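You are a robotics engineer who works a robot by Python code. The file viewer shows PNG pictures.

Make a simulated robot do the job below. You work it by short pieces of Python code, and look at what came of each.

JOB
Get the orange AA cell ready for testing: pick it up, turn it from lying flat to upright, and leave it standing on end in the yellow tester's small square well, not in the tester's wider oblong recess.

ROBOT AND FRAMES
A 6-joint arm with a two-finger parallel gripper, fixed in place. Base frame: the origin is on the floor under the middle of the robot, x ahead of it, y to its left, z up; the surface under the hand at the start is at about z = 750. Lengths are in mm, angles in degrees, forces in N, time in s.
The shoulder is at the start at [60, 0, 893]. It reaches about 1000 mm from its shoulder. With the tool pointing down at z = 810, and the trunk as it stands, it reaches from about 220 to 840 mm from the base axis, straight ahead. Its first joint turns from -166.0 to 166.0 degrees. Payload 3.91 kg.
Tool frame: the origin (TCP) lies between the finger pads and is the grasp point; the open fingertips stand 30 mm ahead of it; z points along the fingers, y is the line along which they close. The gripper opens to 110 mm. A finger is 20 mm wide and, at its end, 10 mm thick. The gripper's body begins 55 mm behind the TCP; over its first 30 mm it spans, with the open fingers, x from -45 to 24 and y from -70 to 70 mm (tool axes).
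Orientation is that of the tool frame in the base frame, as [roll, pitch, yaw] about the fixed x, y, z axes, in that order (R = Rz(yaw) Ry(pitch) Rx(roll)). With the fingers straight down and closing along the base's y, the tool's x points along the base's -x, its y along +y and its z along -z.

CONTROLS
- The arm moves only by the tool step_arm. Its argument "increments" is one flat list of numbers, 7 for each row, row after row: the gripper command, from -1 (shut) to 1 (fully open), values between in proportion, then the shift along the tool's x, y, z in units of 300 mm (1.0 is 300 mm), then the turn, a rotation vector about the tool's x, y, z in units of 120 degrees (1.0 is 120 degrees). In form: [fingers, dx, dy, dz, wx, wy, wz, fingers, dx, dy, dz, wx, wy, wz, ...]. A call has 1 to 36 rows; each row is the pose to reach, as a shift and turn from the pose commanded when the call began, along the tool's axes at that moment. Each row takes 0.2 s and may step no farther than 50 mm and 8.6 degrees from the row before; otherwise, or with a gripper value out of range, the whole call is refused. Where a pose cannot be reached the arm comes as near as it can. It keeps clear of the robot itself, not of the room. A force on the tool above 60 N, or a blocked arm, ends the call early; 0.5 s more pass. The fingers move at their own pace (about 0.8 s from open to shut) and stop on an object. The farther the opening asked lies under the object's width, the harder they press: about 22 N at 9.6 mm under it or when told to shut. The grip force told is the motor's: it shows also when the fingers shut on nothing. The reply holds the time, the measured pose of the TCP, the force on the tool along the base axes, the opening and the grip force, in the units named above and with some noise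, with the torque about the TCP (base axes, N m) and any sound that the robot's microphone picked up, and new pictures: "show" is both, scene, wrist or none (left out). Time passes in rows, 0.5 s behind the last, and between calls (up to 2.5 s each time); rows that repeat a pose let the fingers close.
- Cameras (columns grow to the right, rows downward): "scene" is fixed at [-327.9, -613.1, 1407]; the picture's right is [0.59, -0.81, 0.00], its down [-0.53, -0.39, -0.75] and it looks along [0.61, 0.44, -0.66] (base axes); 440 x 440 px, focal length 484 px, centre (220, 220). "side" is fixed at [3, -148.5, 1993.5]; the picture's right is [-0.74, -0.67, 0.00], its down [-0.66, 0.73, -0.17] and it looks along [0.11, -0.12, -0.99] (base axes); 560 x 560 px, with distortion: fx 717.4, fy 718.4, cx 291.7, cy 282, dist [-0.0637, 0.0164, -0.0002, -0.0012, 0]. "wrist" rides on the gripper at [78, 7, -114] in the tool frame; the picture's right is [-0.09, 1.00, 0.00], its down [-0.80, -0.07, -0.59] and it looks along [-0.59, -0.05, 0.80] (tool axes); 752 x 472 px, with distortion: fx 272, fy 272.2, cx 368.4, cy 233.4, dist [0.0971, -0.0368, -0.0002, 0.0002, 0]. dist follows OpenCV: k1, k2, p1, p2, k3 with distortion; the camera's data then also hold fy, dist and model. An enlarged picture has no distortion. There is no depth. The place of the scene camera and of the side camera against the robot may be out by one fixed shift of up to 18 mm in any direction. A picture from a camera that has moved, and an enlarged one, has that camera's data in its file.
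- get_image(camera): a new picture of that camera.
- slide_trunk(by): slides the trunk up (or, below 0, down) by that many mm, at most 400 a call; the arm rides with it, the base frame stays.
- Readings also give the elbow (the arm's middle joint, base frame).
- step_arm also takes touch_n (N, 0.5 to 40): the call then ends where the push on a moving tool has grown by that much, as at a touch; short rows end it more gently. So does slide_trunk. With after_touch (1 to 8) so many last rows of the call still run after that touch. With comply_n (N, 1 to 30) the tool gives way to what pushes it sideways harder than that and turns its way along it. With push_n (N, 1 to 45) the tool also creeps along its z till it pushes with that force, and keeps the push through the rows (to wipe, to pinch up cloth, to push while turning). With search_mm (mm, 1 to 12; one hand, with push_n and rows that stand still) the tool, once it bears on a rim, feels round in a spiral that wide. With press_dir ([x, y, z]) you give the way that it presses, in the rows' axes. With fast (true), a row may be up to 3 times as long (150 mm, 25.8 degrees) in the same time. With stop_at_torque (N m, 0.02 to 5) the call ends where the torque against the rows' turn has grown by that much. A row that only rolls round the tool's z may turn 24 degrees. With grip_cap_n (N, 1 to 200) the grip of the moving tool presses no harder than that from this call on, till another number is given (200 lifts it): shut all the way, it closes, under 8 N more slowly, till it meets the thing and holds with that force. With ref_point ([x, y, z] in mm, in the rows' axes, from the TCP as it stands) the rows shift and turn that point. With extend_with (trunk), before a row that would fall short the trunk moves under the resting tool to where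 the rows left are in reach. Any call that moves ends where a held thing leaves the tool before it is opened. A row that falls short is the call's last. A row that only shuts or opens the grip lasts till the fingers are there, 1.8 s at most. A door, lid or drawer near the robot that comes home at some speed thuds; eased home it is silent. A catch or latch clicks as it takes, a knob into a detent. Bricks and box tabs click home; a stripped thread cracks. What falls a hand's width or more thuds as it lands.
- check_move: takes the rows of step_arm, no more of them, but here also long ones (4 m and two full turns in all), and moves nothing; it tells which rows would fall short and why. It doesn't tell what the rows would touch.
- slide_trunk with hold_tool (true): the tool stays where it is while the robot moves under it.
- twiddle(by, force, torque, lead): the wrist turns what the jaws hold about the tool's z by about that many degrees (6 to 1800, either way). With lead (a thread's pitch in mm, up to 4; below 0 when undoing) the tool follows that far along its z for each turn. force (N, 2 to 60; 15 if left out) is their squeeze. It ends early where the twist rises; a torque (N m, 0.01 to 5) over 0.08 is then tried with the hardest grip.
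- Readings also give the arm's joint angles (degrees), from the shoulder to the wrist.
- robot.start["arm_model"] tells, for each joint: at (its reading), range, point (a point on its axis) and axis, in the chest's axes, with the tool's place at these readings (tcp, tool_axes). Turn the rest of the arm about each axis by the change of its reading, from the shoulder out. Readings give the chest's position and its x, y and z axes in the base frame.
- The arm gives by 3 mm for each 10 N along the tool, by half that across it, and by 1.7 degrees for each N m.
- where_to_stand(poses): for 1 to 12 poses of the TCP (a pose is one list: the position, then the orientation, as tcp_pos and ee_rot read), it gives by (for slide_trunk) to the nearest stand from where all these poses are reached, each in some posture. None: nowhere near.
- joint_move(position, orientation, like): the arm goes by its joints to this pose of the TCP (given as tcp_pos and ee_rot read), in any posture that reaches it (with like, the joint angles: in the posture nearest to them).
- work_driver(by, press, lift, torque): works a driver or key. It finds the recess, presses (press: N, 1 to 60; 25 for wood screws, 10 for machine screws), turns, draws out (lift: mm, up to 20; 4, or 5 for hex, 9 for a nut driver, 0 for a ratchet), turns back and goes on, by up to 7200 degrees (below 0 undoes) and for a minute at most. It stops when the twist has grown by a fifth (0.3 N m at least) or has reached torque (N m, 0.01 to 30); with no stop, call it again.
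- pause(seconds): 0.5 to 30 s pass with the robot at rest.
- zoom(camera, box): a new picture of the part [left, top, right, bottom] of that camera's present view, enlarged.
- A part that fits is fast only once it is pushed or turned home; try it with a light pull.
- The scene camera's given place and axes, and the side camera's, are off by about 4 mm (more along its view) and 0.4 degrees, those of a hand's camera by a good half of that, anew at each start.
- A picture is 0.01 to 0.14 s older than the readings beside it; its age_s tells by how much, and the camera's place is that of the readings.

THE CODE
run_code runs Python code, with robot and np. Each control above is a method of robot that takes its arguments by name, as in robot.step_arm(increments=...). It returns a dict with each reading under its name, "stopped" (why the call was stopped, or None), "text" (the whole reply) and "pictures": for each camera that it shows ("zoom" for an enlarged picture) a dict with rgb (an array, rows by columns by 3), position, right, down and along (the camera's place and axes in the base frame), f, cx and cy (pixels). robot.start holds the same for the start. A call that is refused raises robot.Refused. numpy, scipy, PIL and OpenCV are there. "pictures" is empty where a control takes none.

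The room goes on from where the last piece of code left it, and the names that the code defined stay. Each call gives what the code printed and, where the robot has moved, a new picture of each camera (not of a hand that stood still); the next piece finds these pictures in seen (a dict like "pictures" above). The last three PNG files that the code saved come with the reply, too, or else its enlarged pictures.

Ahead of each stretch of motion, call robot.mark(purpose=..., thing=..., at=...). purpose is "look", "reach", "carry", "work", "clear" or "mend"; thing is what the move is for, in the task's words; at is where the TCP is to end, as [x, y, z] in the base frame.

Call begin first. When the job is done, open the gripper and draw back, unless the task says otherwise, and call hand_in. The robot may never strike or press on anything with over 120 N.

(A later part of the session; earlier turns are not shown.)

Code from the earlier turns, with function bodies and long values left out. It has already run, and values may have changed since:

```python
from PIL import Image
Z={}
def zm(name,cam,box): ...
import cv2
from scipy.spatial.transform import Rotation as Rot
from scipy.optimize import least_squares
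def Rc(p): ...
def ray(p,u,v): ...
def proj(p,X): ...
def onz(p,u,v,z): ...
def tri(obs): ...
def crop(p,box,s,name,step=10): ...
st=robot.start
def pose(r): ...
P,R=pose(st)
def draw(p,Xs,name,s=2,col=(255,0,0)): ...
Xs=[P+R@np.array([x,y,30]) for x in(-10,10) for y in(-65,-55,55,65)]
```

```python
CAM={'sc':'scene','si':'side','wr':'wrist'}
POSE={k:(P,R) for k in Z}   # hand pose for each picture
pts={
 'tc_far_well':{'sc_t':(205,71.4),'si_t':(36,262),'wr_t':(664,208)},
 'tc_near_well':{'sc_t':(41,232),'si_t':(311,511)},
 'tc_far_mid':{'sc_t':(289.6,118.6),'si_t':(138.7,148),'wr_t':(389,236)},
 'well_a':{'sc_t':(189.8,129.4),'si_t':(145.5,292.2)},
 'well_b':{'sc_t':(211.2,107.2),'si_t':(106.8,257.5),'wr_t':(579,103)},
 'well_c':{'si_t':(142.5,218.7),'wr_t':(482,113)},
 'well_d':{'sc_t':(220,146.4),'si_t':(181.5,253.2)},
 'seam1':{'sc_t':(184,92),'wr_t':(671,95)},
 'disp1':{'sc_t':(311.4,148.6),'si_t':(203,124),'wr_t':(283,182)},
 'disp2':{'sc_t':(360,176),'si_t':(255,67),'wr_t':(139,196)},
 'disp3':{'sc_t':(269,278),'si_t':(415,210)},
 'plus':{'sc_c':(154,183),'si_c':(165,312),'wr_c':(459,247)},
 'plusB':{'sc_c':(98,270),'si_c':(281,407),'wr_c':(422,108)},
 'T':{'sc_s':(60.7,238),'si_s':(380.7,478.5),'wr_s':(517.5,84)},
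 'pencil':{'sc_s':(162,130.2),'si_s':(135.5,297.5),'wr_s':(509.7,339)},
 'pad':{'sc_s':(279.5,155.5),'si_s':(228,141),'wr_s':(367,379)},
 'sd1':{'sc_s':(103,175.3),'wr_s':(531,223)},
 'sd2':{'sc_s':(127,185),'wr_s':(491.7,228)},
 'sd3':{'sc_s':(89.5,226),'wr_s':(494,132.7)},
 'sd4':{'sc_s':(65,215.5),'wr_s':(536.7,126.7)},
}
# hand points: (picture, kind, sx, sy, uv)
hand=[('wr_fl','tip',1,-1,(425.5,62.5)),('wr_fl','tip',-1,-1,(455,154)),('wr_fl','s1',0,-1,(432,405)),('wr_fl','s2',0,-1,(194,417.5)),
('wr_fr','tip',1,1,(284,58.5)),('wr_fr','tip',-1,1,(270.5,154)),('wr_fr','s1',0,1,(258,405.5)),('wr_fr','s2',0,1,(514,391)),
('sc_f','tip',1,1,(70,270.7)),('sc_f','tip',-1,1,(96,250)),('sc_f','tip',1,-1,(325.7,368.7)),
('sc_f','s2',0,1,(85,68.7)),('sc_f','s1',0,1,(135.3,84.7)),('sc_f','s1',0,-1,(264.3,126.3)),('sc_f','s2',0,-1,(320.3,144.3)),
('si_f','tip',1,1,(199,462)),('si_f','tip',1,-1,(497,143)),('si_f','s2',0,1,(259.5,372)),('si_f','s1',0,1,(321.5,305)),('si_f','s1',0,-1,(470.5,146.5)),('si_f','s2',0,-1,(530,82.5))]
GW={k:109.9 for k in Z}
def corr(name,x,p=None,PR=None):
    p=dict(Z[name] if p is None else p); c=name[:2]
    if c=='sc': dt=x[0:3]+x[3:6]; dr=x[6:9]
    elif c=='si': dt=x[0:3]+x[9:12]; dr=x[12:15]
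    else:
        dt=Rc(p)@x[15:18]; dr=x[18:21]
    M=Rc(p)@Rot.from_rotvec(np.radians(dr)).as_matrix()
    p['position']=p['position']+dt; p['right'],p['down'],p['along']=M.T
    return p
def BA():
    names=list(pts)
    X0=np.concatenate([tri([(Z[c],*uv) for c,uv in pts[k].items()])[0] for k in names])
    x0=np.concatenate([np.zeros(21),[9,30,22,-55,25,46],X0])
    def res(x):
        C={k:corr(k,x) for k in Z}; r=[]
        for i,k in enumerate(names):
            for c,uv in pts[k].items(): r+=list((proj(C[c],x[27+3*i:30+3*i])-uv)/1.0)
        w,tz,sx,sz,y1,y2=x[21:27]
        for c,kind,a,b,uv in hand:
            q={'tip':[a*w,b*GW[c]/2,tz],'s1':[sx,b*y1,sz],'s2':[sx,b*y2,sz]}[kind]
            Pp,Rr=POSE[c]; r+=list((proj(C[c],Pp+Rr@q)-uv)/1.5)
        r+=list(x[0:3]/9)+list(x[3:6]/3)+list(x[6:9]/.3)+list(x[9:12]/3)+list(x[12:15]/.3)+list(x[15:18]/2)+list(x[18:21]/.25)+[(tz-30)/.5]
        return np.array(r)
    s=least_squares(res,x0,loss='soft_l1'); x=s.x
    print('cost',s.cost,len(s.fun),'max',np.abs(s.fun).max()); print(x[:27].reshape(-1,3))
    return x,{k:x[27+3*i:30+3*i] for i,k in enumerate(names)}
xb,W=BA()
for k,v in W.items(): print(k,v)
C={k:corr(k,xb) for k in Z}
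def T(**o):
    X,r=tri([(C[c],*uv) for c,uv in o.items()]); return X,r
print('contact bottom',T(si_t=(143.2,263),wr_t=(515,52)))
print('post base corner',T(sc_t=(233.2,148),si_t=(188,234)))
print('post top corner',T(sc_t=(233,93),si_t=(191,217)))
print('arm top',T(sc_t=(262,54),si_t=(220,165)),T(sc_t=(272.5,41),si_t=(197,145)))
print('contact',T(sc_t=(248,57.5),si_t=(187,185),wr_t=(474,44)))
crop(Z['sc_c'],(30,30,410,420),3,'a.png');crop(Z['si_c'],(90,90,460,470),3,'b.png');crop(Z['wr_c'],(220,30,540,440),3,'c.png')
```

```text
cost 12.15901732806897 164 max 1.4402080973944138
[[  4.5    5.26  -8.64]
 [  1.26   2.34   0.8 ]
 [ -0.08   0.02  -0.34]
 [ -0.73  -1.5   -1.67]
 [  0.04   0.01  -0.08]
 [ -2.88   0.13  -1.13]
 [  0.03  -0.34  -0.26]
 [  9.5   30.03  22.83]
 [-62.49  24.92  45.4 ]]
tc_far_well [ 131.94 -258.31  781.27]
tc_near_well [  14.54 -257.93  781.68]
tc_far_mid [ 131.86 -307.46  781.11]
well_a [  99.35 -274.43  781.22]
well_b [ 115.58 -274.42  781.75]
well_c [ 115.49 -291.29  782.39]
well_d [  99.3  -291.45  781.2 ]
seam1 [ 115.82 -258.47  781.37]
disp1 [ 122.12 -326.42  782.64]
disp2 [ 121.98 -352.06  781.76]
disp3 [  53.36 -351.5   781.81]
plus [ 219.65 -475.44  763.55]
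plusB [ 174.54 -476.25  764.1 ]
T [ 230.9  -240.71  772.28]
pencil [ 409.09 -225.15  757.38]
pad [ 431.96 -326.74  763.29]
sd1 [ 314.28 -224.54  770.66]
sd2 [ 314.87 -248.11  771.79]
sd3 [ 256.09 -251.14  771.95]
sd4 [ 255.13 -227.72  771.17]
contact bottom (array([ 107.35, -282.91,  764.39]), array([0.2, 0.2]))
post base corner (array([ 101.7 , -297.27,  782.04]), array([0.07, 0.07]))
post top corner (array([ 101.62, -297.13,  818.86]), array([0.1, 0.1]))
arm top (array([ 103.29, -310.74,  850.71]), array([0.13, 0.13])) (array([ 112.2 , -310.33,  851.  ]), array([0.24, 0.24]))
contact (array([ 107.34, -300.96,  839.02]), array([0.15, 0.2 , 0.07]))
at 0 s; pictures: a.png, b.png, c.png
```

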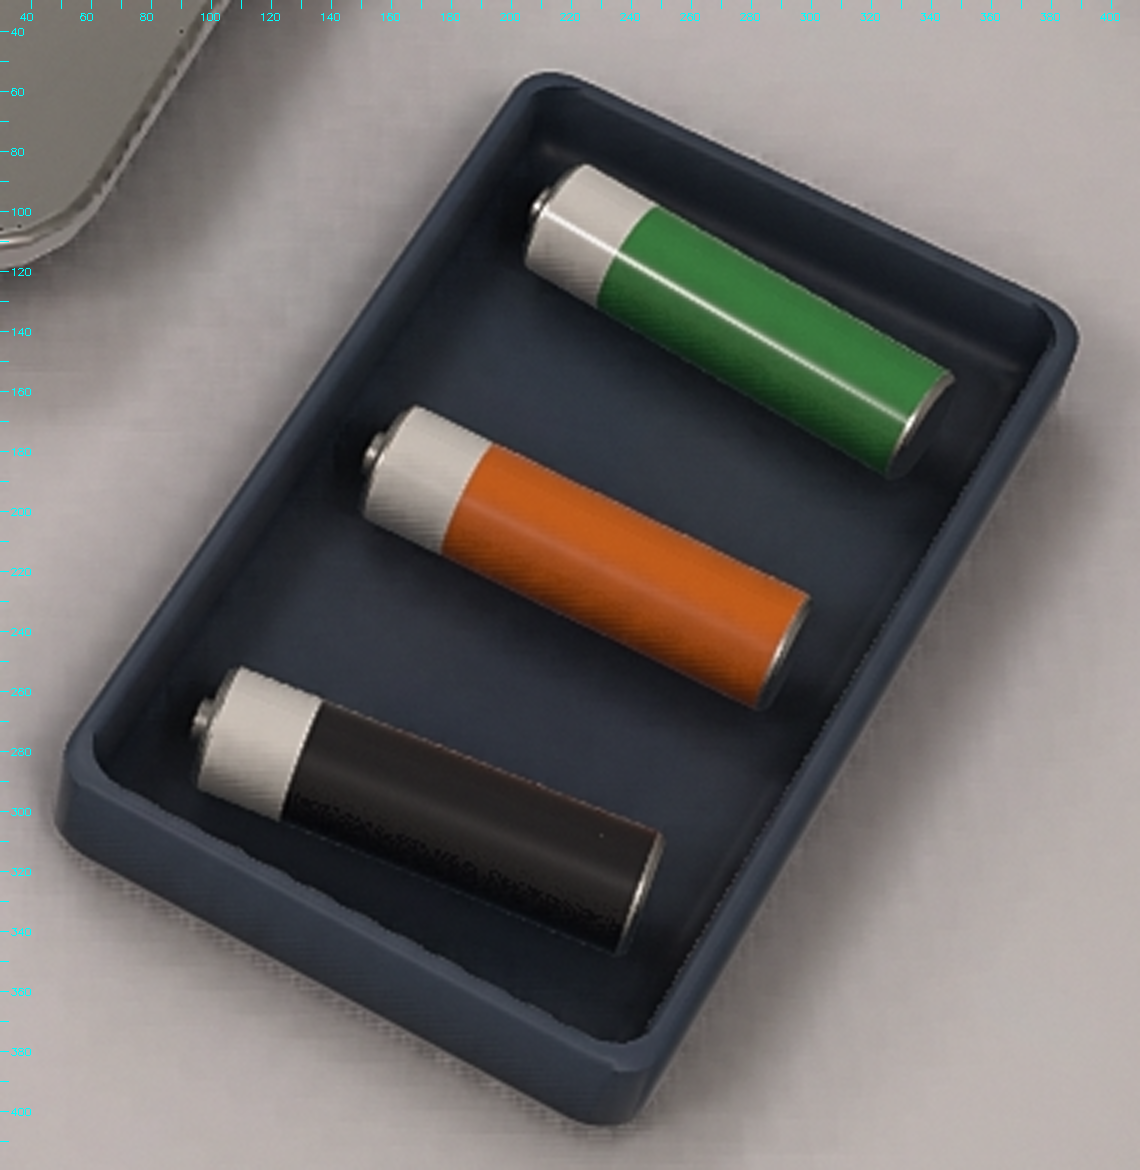

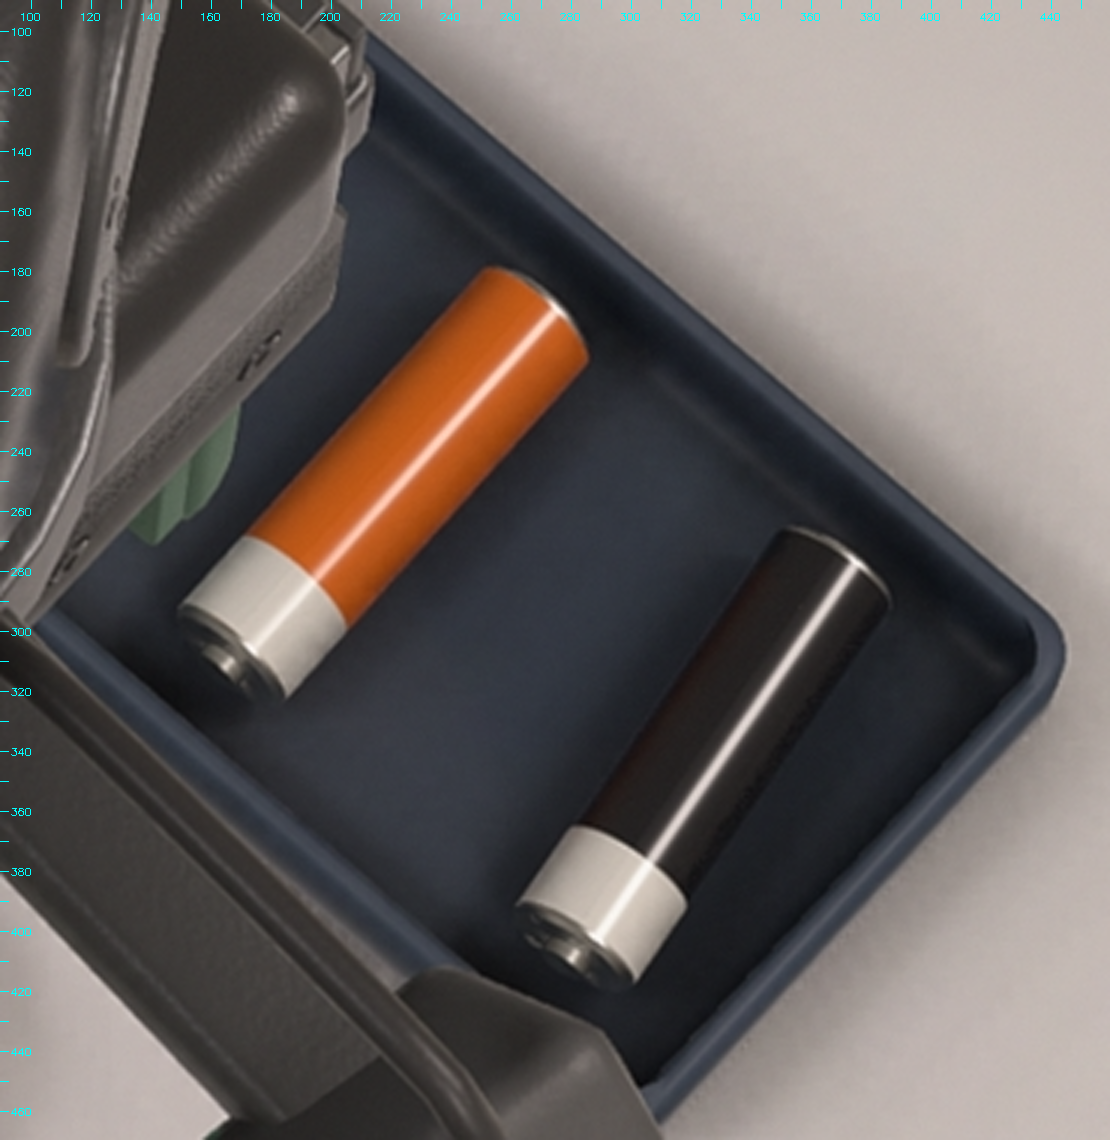

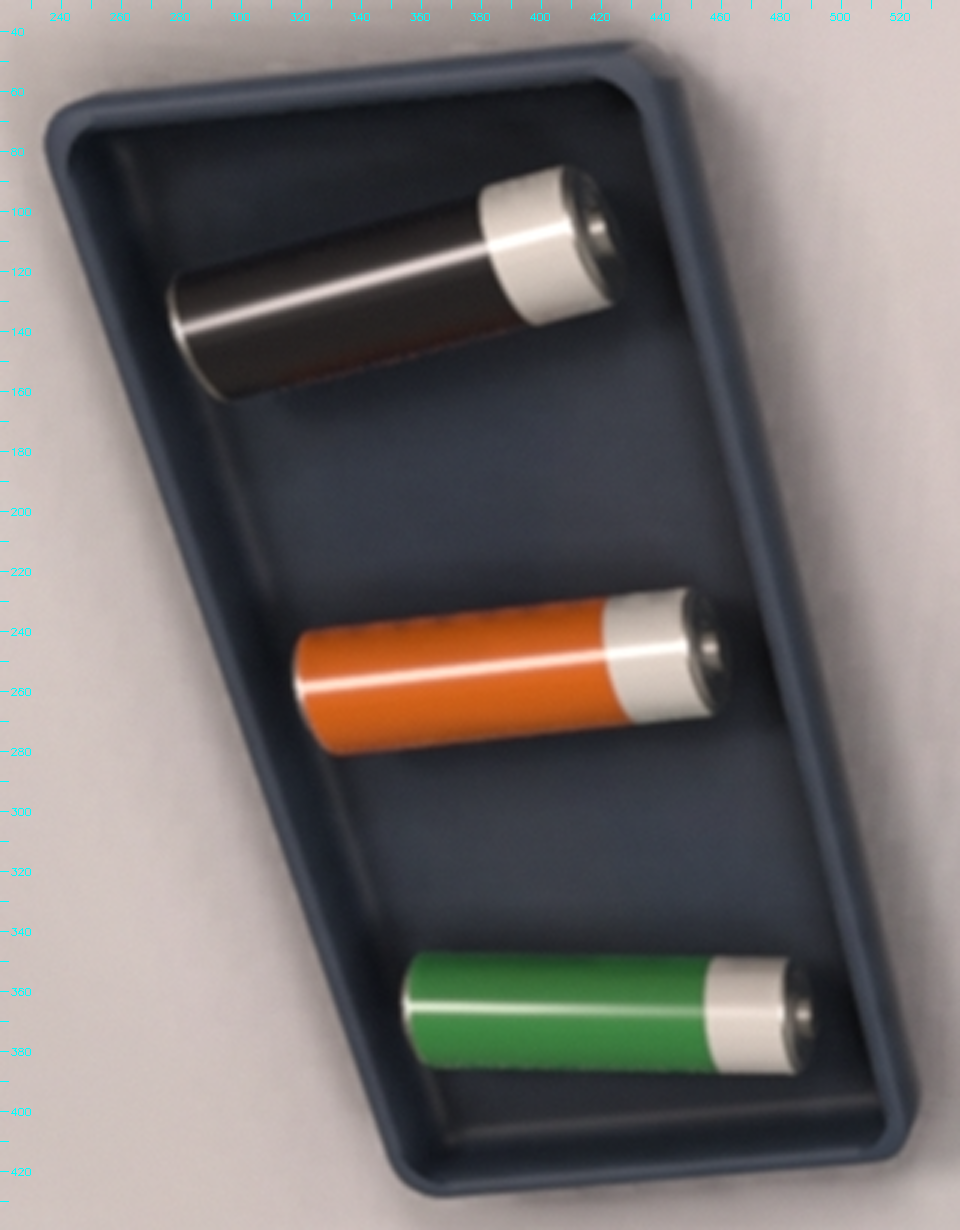

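```python
em=T(sc_c=(290.8,247.5),si_c=(269.8,194),wr_c=(327,261.3));eb=T(sc_c=(186.2,196),si_c=(189,283.7),wr_c=(427.3,250.2));ep=T(sc_c=(160.3,183.3),si_c=(167.2,308),wr_c=(454.7,247))
print(em,eb,ep); ax=ep[0]-em[0]; print(np.linalg.norm(ax),np.degrees(np.arctan2(ax[1],ax[0])))
print('dia',np.linalg.norm(onz(C['si_c'],90+247/3,90+536/3,763.5)-onz(C['si_c'],90+347/3,90+626/3,763.5)))
print('rim',T(sc_c=(240,381.7),si_c=(440,308.3),wr_c=(242.7,70.7)),T(sc_c=(57.3,285),wr_c=(431.7,55)),T(sc_c=(211.7,56.7),wr_c=(517.7,412.7)))
for z in (766,768,770): print(z,'near rim inner edge',onz(C['si_c'],90+200/3,90+735/3,z),onz(C['wr_c'],220+768/3,30+650/3,z),onz(C['sc_c'],30+308/3,30+420/3,z))
print('green',onz(C['wr_c'],487,368,763.5),onz(C['wr_c'],361,366,763.5),'black',onz(C['si_c'],283,403,763.5),onz(C['si_c'],370,279,763.5))
def Rgrasp(th,az):   # az: heading of the cell's + direction
    a=np.array([np.cos(np.radians(az)),np.sin(np.radians(az)),0]);u=np.array([0,0,1.]);s,c=np.sin(np.radians(th)),np.cos(np.radians(th))
    z=-s*a-c*u;x=-c*a+s*u;return np.array([x,np.cross(z,x),z]).T
def Rplace(th,az):   # az: heading from the well to the hand
    a=np.array([np.cos(np.radians(az)),np.sin(np.radians(az)),0]);u=np.array([0,0,1.]);s,c=np.sin(np.radians(th)),np.cos(np.radians(th))
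    z=-s*u-c*a;x=-c*u+s*a;return np.array([x,np.cross(z,x),z]).T
def eul(M): return list(Rot.from_matrix(M).as_euler('xyz',degrees=True))
am=st['arm_model']
def FK(q,chest=np.array(st['chest position'])):
    M=np.eye(3);t=np.zeros(3);J=[]
    for i in range(7):
        a=np.array(am['axis'][i]);p=np.array(am['point'][i]);J.append(M@p+t+chest)
        if np.linalg.norm(a)<.5: continue
        Ri=Rot.from_rotvec(a/np.linalg.norm(a)*np.radians(q[i]-am['at'][i])).as_matrix()
        t=t+M@(p-Ri@p);M=M@Ri
    return M@np.array(am['tcp'])+t+chest,M@np.array(am['tool_axes']).T,J
def IK(Pt,Rt,q0,chest=np.array(st['chest position'])):
    idx=[0,1,3,4,5,6]
    def f(v):
        q=np.zeros(7);q[idx]=v;p,M,_=FK(q,chest);return np.r_[p-Pt,200*Rot.from_matrix(M@Rt.T).as_rotvec()]
    s=least_squares(f,np.array(q0,float)[idx]);q=np.zeros(7);q[idx]=s.x;return q,np.linalg.norm(s.fun)
for th in (40,45,50,55):
    Rg=Rgrasp(th,92);Pg=np.array([220,-489,758])-Rg@np.array([-9.5,0,30])
    print(th,'grasp',Pg,IK(Pg,Rg,[60,8,0,100,0,50,-150]))
    for az in (50,60,70,90,110,130):
        Rp=Rplace(th,az);Pp=np.array([107.4,-283,764.4+36])+5.5*np.array([-np.cos(np.radians(az)),-np.sin(np.radians(az)),0])-Rp@np.array([-9.5,0,30])
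        print('   ',az,Pp,IK(Pp,Rp,[60,8,0,100,0,90,0]),robot.where_to_stand(poses=[list(Pg)+eul(Rg),list(Pp)+eul(Rp),list(Pp+[0,0,50])+eul(Rp)])['text'][:100])
```

```text
(array([ 220.51, -523.85,  764.63]), array([0.04, 0.16, 0.12])) (array([ 219.84, -486.71,  764.74]), array([0.07, 0.19, 0.14])) (array([ 219.84, -476.96,  764.22]), array([0.39, 0.32, 0.13]))
46.8944061139007 90.81796143500463
dia 13.575795239946125
rim (array([ 159.12, -531.02,  766.24]), array([1.16, 0.43, 0.86])) (array([ 159.63, -468.21,  765.81]), array([0.37, 0.37])) (array([ 282.49, -468.08,  766.6 ]), array([0.29, 0.29]))
766 near rim inner edge [ 216.19 -467.83  766.  ] [ 219.79 -468.79  766.  ] [ 218.39 -467.5   766.  ]
768 near rim inner edge [ 215.85 -467.29  768.  ] [ 219.28 -468.19  768.  ] [ 216.68 -467.94  768.  ]
770 near rim inner edge [ 215.5  -466.76  770.  ] [ 218.76 -467.59  770.  ] [ 214.97 -468.37  770.  ]
green [ 265.09 -476.74  763.5 ] [ 260.18 -524.56  763.5 ] black [ 174.83 -478.03  763.5 ] [ 180.95 -524.26  763.5 ]
40 grasp [ 219.58 -477.    787.09] (array([  70.44,   34.39,    0.  ,  101.1 ,  117.5 ,  -12.61, -284.44]), np.float64(4.374426477875495e-13))
    50 [ 122.56 -264.93  812.41] (array([ 39.32,  27.2 ,   0.  , 144.61, -82.49,  50.54, 169.32]), np.float64(1.251337774632094e-13)) by: -100.0
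    60 [ 119.19 -262.57  812.41] (array([  47.25,   25.88,    0.  ,  149.33, -103.26,   48.69,  173.87]), np.float64(5.443207972109432e-13)) by: -100.0
    70 [ 115.47 -260.83  812.41] (array([  61.64,   25.02,    0.  ,  152.61, -130.08,   48.4 ,  177.61]), np.float64(9.937544240788761e-14)) by: -200.0
    90 [ 107.4  -259.41  812.41] (array([ 48.01,  17.39,   0.  , 142.16,  58.96, -36.71, -23.02]), np.float64(1.8447109729184233e-12)) by: None
    110 [  99.33 -260.83  812.41] (array([ 63.04,  23.44,   0.  , 152.21,   7.44, -45.65,  -0.71]), np.float64(5.523055635576277e-12)) by: -200.0
    130 [  92.24 -264.93  812.41] (array([ 114.99,   18.99,    0.  ,  132.98,   88.6 ,   43.97, -142.1 ]), np.float64(4.451260280581312e-13)) by: -200.0
45 grasp [ 219.49 -474.51  785.93] (array([  64.89,   35.01,    0.  ,  102.53,   89.66,  -16.1 , -252.83]), np.float64(3.3709222024067943e-13))
    50 [ 121.82 -265.82  814.9 ] (array([ 41.8 ,  23.36,   0.  , 143.77, -79.07,  45.99, 161.93]), np.float64(2.6820832616048014e-13)) by: -100.0
    60 [ 118.62 -263.57  814.9 ] (array([ 49.69,  21.52,   0.  , 148.16, -99.16,  42.36, 165.48]), np.float64(2.659265344921233e-13)) by: -100.0
    70 [ 115.07 -261.92  814.9 ] (array([  63.87,   19.74,    0.  ,  151.01, -125.94,   38.99,  169.36]), np.float64(5.0431418655335215e-11)) by: -200.0
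    90 [ 107.4  -260.57  814.9 ] (array([ 57.5 ,  10.6 ,   0.  , 138.  ,  69.77, -23.87, -43.78]), np.float64(1.1683709136212816e-12)) by: -200.0
    110 [  99.73 -261.92  814.9 ] (array([ 64.03,  14.74,   0.  , 148.31,   8.94, -28.15,  -3.65]), np.float64(1.9378673997145382e-11)) by: -200.0
    130 [  92.98 -265.82  814.9 ] (array([ 108.13,   14.43,    0.  ,  131.45,   81.64,   37.36, -128.2 ]), np.float64(3.0252296957422553e-10)) by: -200.0
50 grasp [ 219.41 -472.14  784.56] (array([  60.16,   36.57,    0.  ,  105.54,   68.72,  -22.56, -228.37]), np.float64(4.698767181507907e-12))
    50 [ 120.94 -266.87  817.27] (array([ 44.11,  20.05,   0.  , 142.61, -73.91,  41.81, 153.48]), np.float64(1.4561647498980365e-11)) by: -100.0
    60 [ 117.93 -264.76  817.27] (array([ 51.44,  17.97,   0.  , 146.72, -92.28,  36.74, 155.71]), np.float64(6.28434663752033e-13)) by: -100.0
    70 [ 114.6  -263.21  817.27] (array([  64.82,   15.82,    0.  ,  149.38, -117.96,   31.04,  159.41]), np.float64(9.697483515031953e-11)) by: -100.0
    90 [ 107.4  -261.94  817.27] (array([ 71.7 ,   6.65,   0.  , 134.19,  93.27, -11.65, -79.11]), np.float64(2.3686212586476566e-13)) by: -200.0
    110 [ 100.2  -263.21  817.27] (array([ 65.15,   9.54,   0.  , 144.02,  13.12, -13.77,  -9.02]), np.float64(8.490200502155645e-13)) by: -200.0
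    130 [  93.86 -266.87  817.27] (array([ 98.21,  16.11,   0.  , 149.19, -65.42, -31.81,  21.11]), np.float64(5.734674020447639e-10)) by: -100.0
55 grasp [ 219.33 -469.89  782.99] (array([  57.  ,   38.76,    0.  ,  108.6 ,   56.3 ,  -30.45, -213.23]), np.float64(5.225271279912967e-10))
    50 [ 119.93 -268.07  819.53] (array([ 46.21,  17.32,   0.  , 141.08, -66.77,  38.31, 143.76]), np.float64(1.271665259095821e-09)) by: 0.0
    60 [ 117.14 -266.12  819.53] (array([ 52.33,  15.24,   0.  , 144.92, -82.09,  32.35, 144.03]), np.float64(3.124009393163615e-13)) by: -100.0
    70 [ 114.07 -264.69  819.53] (array([  63.78,   13.17,    0.  ,  147.67, -104.28,   25.27,  146.26]), np.float64(2.718695148660776e-13)) by: -100.0
    90 [ 107.4  -263.51  819.53] (array([  91.71,    6.81,    0.  ,  137.72, -210.26,    0.03,  208.87]), np.float64(4.441968753140552)) by: -100.0
    110 [ 100.73 -264.69  819.53] (array([ 68.99,   6.69,   0.  , 138.09,  26.92,  -0.02, -26.09]), np.float64(2.442376488537912)) by: -100.0
    130 [  94.87 -268.07  819.53] (array([ 92.39,   8.92,   0.  , 129.09,  58.84,  26.87, -92.65]), np.float64(3.3575994653260887e-13)) by: -100.0
at 0 s; pictures: scene, wrist, side
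```

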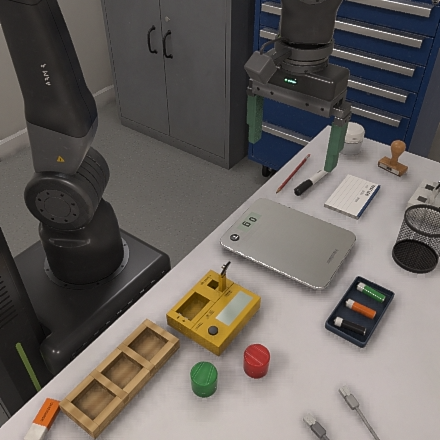

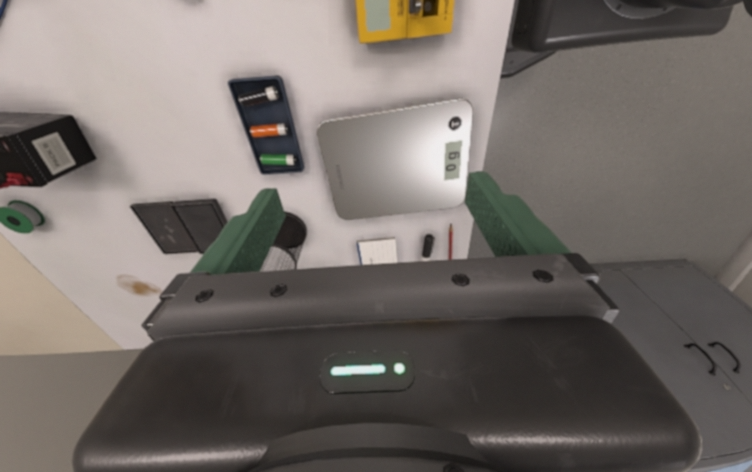

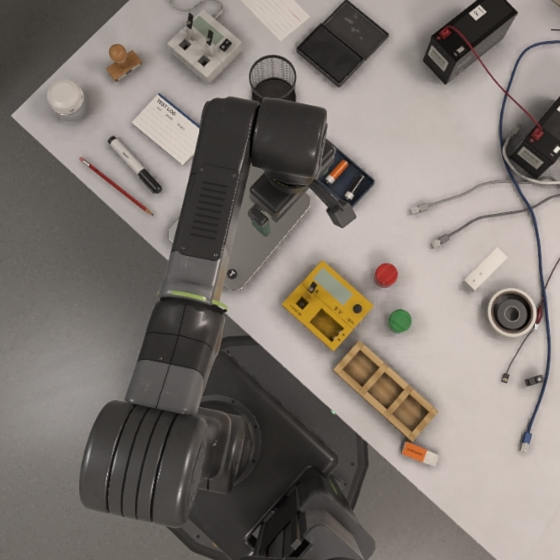

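```python
from scipy.spatial.transform import Slerp
cmdP,cmdR=P.copy(),R.copy()
def gcmd(w): return float(np.clip(w/55-1,-1,1))
def rows(path,P0=None,R0=None):
    P0=cmdP if P0 is None else P0;R0=cmdR if R0 is None else R0;out=[]
    for p,M,g in path:
        out+=[g]+list(R0.T@(p-P0)/300)+list(np.degrees(Rot.from_matrix(R0.T@M).as_rotvec())/120)
    return [float(v) for v in out]
def ease(t): return t*t*(3-2*t)
def line(P0,R0,P1,R1,n,g0,g1=None):
    g1=g0 if g1 is None else g1; rv=Rot.from_matrix(R0.T@R1).as_rotvec()
    return [(P0+(P1-P0)*ease(i/n),R0@Rot.from_rotvec(rv*ease(i/n)).as_matrix(),g0+(g1-g0)*i/n) for i in range(1,n+1)]
def go(path,**kw):
    global cmdP,cmdR
    r=robot.step_arm(increments=rows(path),**kw); print(r['text'])
    if r['stopped'] is None: cmdP,cmdR=path[-1][0].copy(),path[-1][1].copy()
    else: cmdP,cmdR=pose(r)
    return r
TH=45
Rg=Rgrasp(TH,90.8);Pg=np.array([220,-488.5,759])-Rg@np.array([-9.5,0,30]);print(Pg)
P1=np.array([Pg[0],Pg[1],1054.3])
path1=line(cmdP,cmdR,P1,Rg,19,1,gcmd(34))
q=np.array(st['joint angles'])
for p,M,g in path1: q,e=IK(p,M,q);print(q,round(e,2))
print(robot.check_move(increments=rows(path1))['text'])
TR=-220;ch=np.array(st['chest position'])+[0,0,TR]
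q,e=IK(Pg,Rg,q,ch);print('grasp',q,e);qg=q
for az in (70,80,90):
    Rp=Rplace(TH,az);Pp=np.array([107.4,-283,764.4+36])+5.5*np.array([-np.cos(np.radians(az)),-np.sin(np.radians(az)),0])-Rp@np.array([-9.5,0,30])
    print(az,Pp,IK(Pp,Rp,[60,-20,0,130,0,30,40],ch),IK(Pp+[0,0,40],Rp,[60,-20,0,130,0,30,40],ch))
    print(np.degrees(Rot.from_matrix(Rg.T@Rp).as_rotvec()))
    print(robot.check_move(increments=rows([(P1,Rg,0),(Pg-[0,0,TR],Rg,0),(Pg-[0,0,TR-80],Rg,0)]+line(Pg-[0,0,TR-80],Rg,Pp-[0,0,TR-60],Rp,24,0)+[(Pp-[0,0,TR],Rp,0)]))['text'])
```

```text
[ 219.8  -474.01  786.93]
[ 59.17   8.64   0.    84.09  -0.4   87.12 -59.85] 0.0
[ 58.72   8.8    0.    84.13  -1.5   86.61 -61.29] 0.0
[ 58.03   9.03   0.    84.25  -3.22  85.74 -63.56] 0.0
[ 57.17   9.29   0.    84.49  -5.46  84.49 -66.53] 0.0
[ 56.22   9.54   0.    84.91  -8.12  82.79 -70.1 ] 0.0
[ 55.26   9.75   0.    85.54 -11.08  80.63 -74.15] 0.0
[ 54.35   9.9    0.    86.41 -14.25  77.97 -78.55] 0.0
[ 53.59   9.98   0.    87.52 -17.52  74.82 -83.19] 0.0
[ 53.01   9.98   0.    88.84 -20.8   71.22 -87.97] 0.0
[ 52.68   9.92   0.    90.32 -23.99  67.22 -92.79] 0.0
[ 52.62   9.83   0.    91.88 -27.01  62.92 -97.58] 0.0
[  52.83    9.73    0.     93.44  -29.79   58.46 -102.25] 0.0
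[  53.27    9.66    0.     94.91  -32.26   53.98 -106.72] 0.0
[  53.89    9.63    0.     96.22  -34.36   49.69 -110.93] 0.0
[  54.6     9.64    0.     97.31  -36.06   45.76 -114.75] 0.0
[  55.31    9.69    0.     98.16  -37.32   42.4  -118.06] 0.0
[  55.91    9.75    0.     98.75  -38.17   39.8  -120.68] 0.0
[  56.32    9.81    0.     99.11  -38.65   38.13 -122.4 ] 0.0
[  56.47    9.83    0.     99.23  -38.8    37.54 -123.02] 0.0
every row is in reach
grasp [  57.54   12.72    0.    105.47  -47.51   30.18 -113.08] 1.0881524240434845e-12
70 [ 115.07 -261.92  814.9 ] (array([ 34.73, -19.03,   0.  , 125.4 , -47.39,  68.18,  91.62]), np.float64(1.4799733178638505e-13)) (array([ 34.17, -20.65,   0.  , 119.35, -45.49,  73.86,  86.15]), np.float64(1.431880832935017e-13))
[  -0.    -21.28 -163.96]
would fall short: row 12, 13, 14, 15, 16, 25, 26, 27, 28 (row 12: joint 6 at its end (1 is at the shoulder); short by 13.0 mm and 10.0 degrees; another posture of the arm reaches the last pose; with extend_with the robot looks for a place from which the rows are in reach)
80 [ 111.3  -260.91  814.9 ] (array([ 38.39, -23.29,   0.  , 126.96, -45.61,  60.42,  79.39]), np.float64(4.3205590359256275e-11)) (array([ 37.53, -24.7 ,   0.  , 120.68, -43.08,  66.51,  74.06]), np.float64(1.8334242915777964e-13))
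[  -0.    -11.5  -171.99]
would fall short: row 12, 13, 14, 15, 16, 25, 26, 27, 28 (row 12: joint 6 at its end (1 is at the shoulder); short by 14.0 mm and 10.0 degrees; another posture of the arm reaches the last pose; with extend_with the robot looks for a place from which the rows are in reach)
90 [ 107.4  -260.57  814.9 ] (array([ 44.37, -26.67,   0.  , 127.39, -39.92,  51.88,  63.19]), np.float64(1.2431788121727854e-11)) (array([ 43.36, -27.88,   0.  , 120.93, -37.02,  58.52,  58.34]), np.float64(9.9490426481901e-10))
[  -0.     -0.89 -179.43]
would fall short: row 12, 13, 14, 15 (row 12: joint 6 at its end (1 is at the shoulder); short by 14.0 mm and 10.0 degrees; another posture of the arm reaches the last pose; with extend_with the robot looks for a place from which the rows are in reach)
at 0 s; pictures: scene, wrist, side
```

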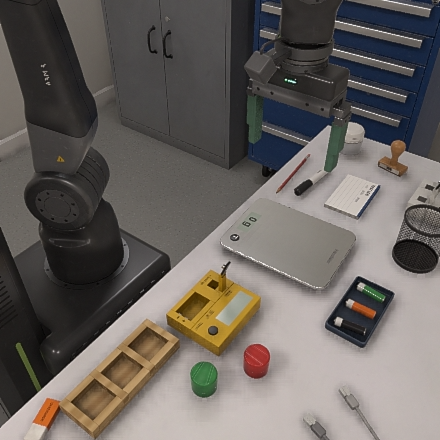

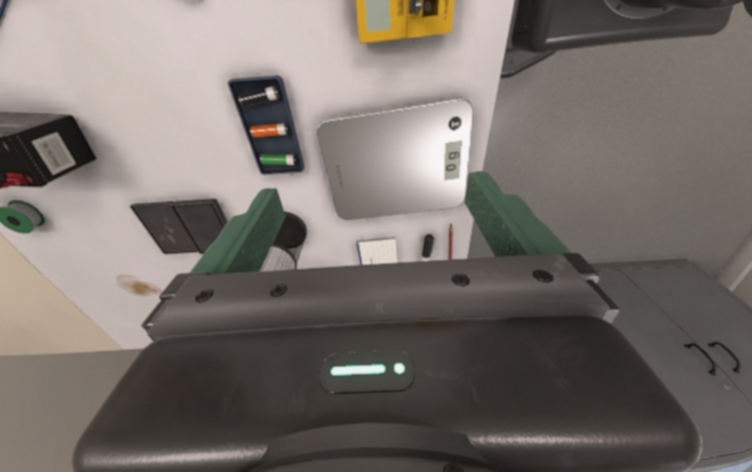

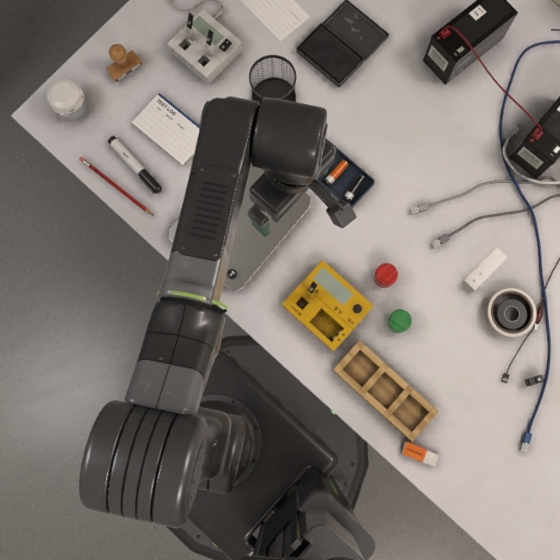

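```python
def rollpath(P0,R0,P1,R1,n,g):
    Rr=R0@Rot.from_rotvec([0,0,np.pi]).as_matrix(); rest=Rot.from_matrix(R1@Rr.T).as_rotvec()
    return [(P0+(P1-P0)*ease(i/n),Rot.from_rotvec(rest*ease(i/n)).as_matrix()@R0@Rot.from_rotvec([0,0,np.pi*ease(i/n)]).as_matrix(),g) for i in range(1,n+1)]
for az in (85,90,95,100,110):
    Rp=Rplace(TH,az);Pp=np.array([107.4,-283,764.4+36])+5.5*np.array([-np.cos(np.radians(az)),-np.sin(np.radians(az)),0])-Rp@np.array([-9.5,0,30])
    print(az,Pp,IK(Pp,Rp,[60,-20,0,130,0,30,40],ch)[0],IK(Pp+[0,0,40],Rp,[60,-20,0,130,0,30,40],ch)[0])
    for TR in (-200,-220,-260):
        print('  ',TR,robot.check_move(increments=rows([(P1,Rg,0),(Pg-[0,0,TR],Rg,0),(Pg-[0,0,TR-80],Rg,0)]+rollpath(Pg-[0,0,TR-80],Rg,Pp-[0,0,TR-60],Rp,24,0)+[(Pp-[0,0,TR],Rp,0),(Pp-[0,-10,TR-100],Rp,0)]))['text'])
```

```text
85 [ 109.35 -260.65  814.9 ] [ 41.09 -25.13   0.   127.34 -43.4   56.18  71.91] [ 40.12 -26.44   0.   120.97 -40.63  62.54  66.77]
   -200 would fall short: row 29 (row 29: the arm would meet the robot's body; short by 65.0 mm and 0.0 degrees; the last pose is in reach with the trunk moved by 100.0 mm; with extend_with the robot looks for a place from which the rows are in reach)
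   -220 would fall short: row 29 (row 29: the arm would meet the robot's body; short by 74.0 mm and 0.0 degrees; the last pose is in reach with the trunk moved by 150.0 mm; with extend_with the robot looks for a place from which the rows are in reach)
   -260 would fall short: row 29 (row 29: the arm would meet the robot's body; short by 85.0 mm and 0.0 degrees; the last pose is in reach with the trunk moved by 150.0 mm; with extend_with the robot looks for a place from which the rows are in reach)
90 [ 107.4  -260.57  814.9 ] [ 44.37 -26.67   0.   127.39 -39.92  51.88  63.19] [ 43.36 -27.88   0.   120.93 -37.02  58.52  58.34]
   -200 every row is in reach
   -220 would fall short: row 29 (row 29: the arm would meet the robot's body; short by 11.0 mm and 0.0 degrees; the last pose is in reach with the trunk moved by 50.0 mm; with extend_with the robot looks for a place from which the rows are in reach)
   -260 would fall short: row 29 (row 29: the arm would meet the robot's body; short by 19.0 mm and 0.0 degrees; the last pose is in reach with the trunk moved by 100.0 mm; with extend_with the robot looks for a place from which the rows are in reach)
95 [ 105.45 -260.65  814.9 ] [ 48.22 -27.83   0.   127.02 -34.81  47.8   52.92] [ 47.28 -28.96   0.   120.51 -31.97  54.69  48.52]
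   -200 every row is in reach
   -220 every row is in reach
   -260 every row is in reach
100 [ 103.5  -260.91  814.9 ] [ 52.62 -28.54   0.   126.13 -27.69  44.32  40.72] [ 51.93 -29.59   0.   119.62 -25.16  51.4   37.02]
   -200 every row is in reach
   -220 every row is in reach
   -260 every row is in reach
110 [  99.73 -261.92  814.9 ] [ 63.88 -28.24   0.   122.37  -6.52  41.26   9.26] [ 63.85 -29.19   0.   116.15  -5.79  48.39   8.23]
   -200 every row is in reach
   -220 every row is in reach
   -260 every row is in reach
at 0 s; pictures: scene, wrist, side
```

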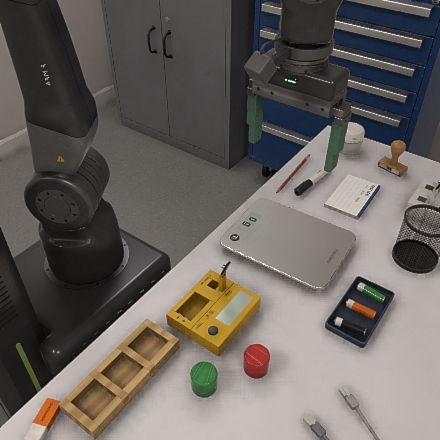

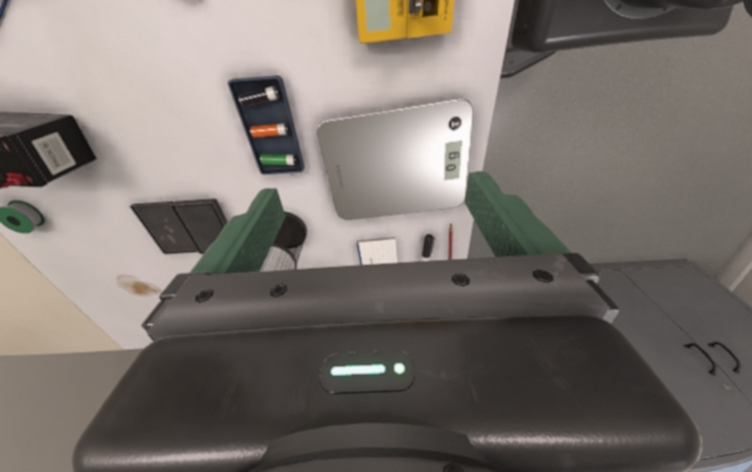

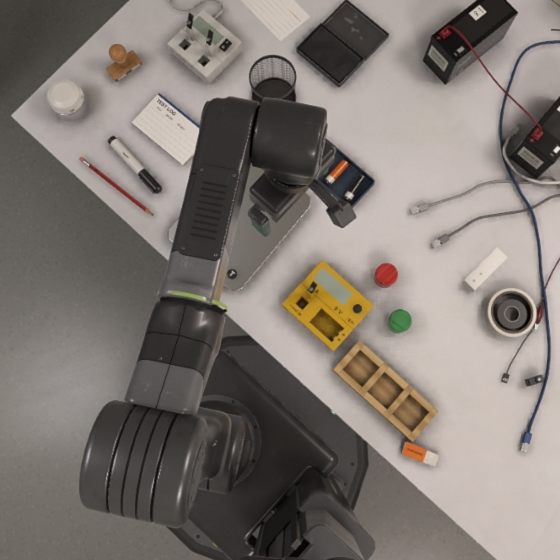

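```python
az=100
Rp=Rplace(TH,az);Pp=np.array([107.4,-283,764.4+36])+5.5*np.array([-np.cos(np.radians(az)),-np.sin(np.radians(az)),0])-Rp@np.array([-9.5,0,30])
w=robot.where_to_stand(poses=[list(Pg)+eul(Rg),list(Pp)+eul(Rp),list(Pp+[0,0,50])+eul(Rp),list(Pp+[0,15,90])+eul(Rp)]);print(w['text'])
assert w['by'] is not None and w['by']>=-200
P1=np.array([Pg[0],Pg[1],1027.])
robot.mark(purpose="reach",thing="orange AA cell",at=[float(v) for v in Pg])
r=go(line(cmdP,cmdR,P1,Rg,19,1,gcmd(34)))
def zz(name,cam,box,r):
    p=zm(name,cam,box);POSE[name]=pose(r);GW[name]=r['grip_width'];return p
def boxat(cam,X,half,p=None):
    p=st['pictures'][cam] if p is None else p
    u,v=proj(corr({'scene':'sc','side':'si','wrist':'wr'}[cam],xb,p),X);return [int(u-half),int(v-half),int(u+half),int(v+half)]
assert r['stopped'] is None
r_hi=r;w_hi=robot.get_image(camera='wrist')['pictures']['wrist']
r=robot.slide_trunk(by=-200);print(r['text']);cmdP=cmdP+[0,0,-200]
```

```text
by: -200.0
t: 4.8
tcp_pos: [219.4, -471.1, 1027.1]
ee_rot: [180.0, -44.6, -89.2]
wrist_force: [-0.9, 0.2, -0.6]
ft_torque: [0.01, -0.02, 0.0]
grip_width: 34.1
grasp_force: 0.0
joint angles: [56.7, 10.9, 0.0, 102.9, -42.7, 33.9, -118.2]
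elbow: [77.0, -25.1, 1324.7]
joints allow a turn about the tool's z of: [290.0, -50.0]
trunk travel left (down, up): [-308.0, 232.0]
chest position: [0.3, -0.9, 892.9]
chest axes: [[1.0, 0.0, 0.0001], [0.0, 1.0, 0.0009], [-0.0001, -0.0009, 1.0]]
t: 8.5
tcp_pos: [218.8, -471.1, 828.9]
ee_rot: [180.0, -44.6, -89.2]
wrist_force: [-0.7, 0.7, -0.2]
ft_torque: [0.01, 0.03, -0.01]
grip_width: 34.1
grasp_force: 0.1
joint angles: [56.7, 10.9, 0.0, 103.1, -42.8, 33.8, -118.0]
elbow: [75.9, -27.9, 1126.8]
trunk travel left (down, up): [-108.0, 432.0]
chest position: [-0.9, -1.5, 693.9]
chest axes: [[1.0, 0.0, 0.0001], [0.0, 1.0, 0.0009], [-0.0001, -0.0009, 1.0]]
at 8 s; pictures: scene, wrist, side
```

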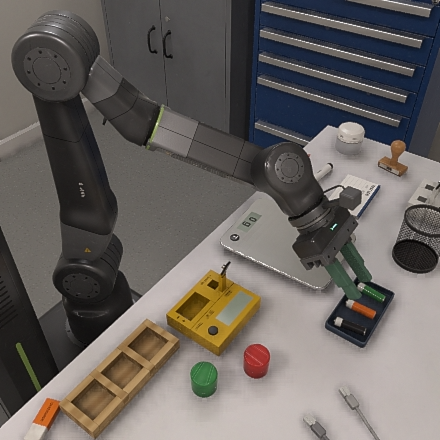

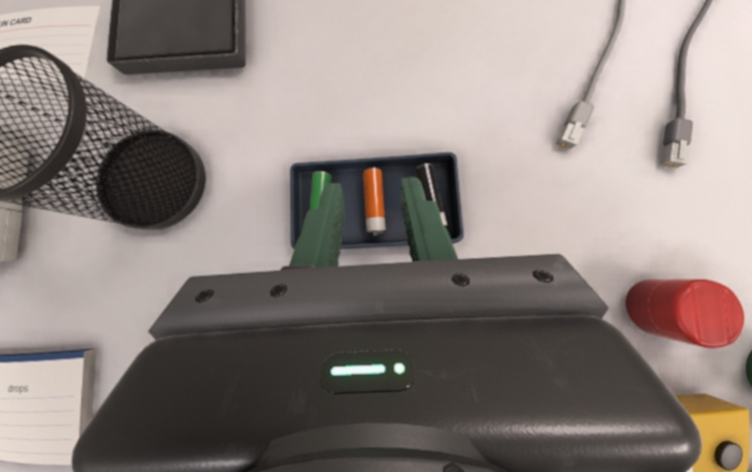

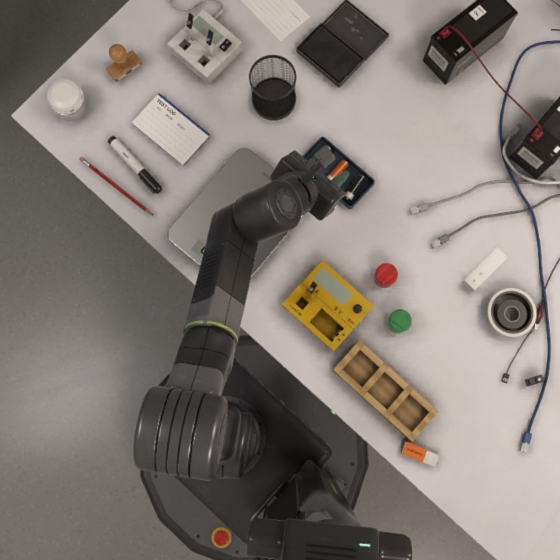

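```python
r_pre=r;Pn,Rn=pose(r)
zz('sc_g','scene',[318,255,398,335],r);zz('si_g','side',[285,125,379,219],r);zz('wr_g','wrist',[295,150,455,250],r)
Xs=[Pn+Rn@np.array([x,y,30]) for x in(-9.5,9.5) for y in(-17,17)]+[em[0],ep[0],W['plus']]
draw(corr('sc_g',xb),Xs,'a.png',3);draw(corr('si_g',xb),Xs,'b.png');draw(corr('wr_g',xb),Xs,'c.png')
print(np.array(Xs))
```

```text
sc_g 5.50 times; it has an f, cx and cy of its own (440, 440, 3) 2660.4 -539.0 -192.5
si_g 5.92 times; it has an f, cx and cy of its own (560, 560, 3) 4249.3 40.0 932.6
wr_g 4.74 times; it has an f, cx and cy of its own (472, 752, 3) 1289.5 345.5 392.1
[[ 236.   -485.16  800.87]
 [ 202.   -485.64  800.87]
 [ 236.19 -498.69  814.21]
 [ 202.19 -499.16  814.21]
 [ 220.51 -523.85  764.63]
 [ 219.84 -476.96  764.22]
 [ 219.65 -475.44  763.55]]
at 8 s; pictures: a.png, b.png, c.png
```

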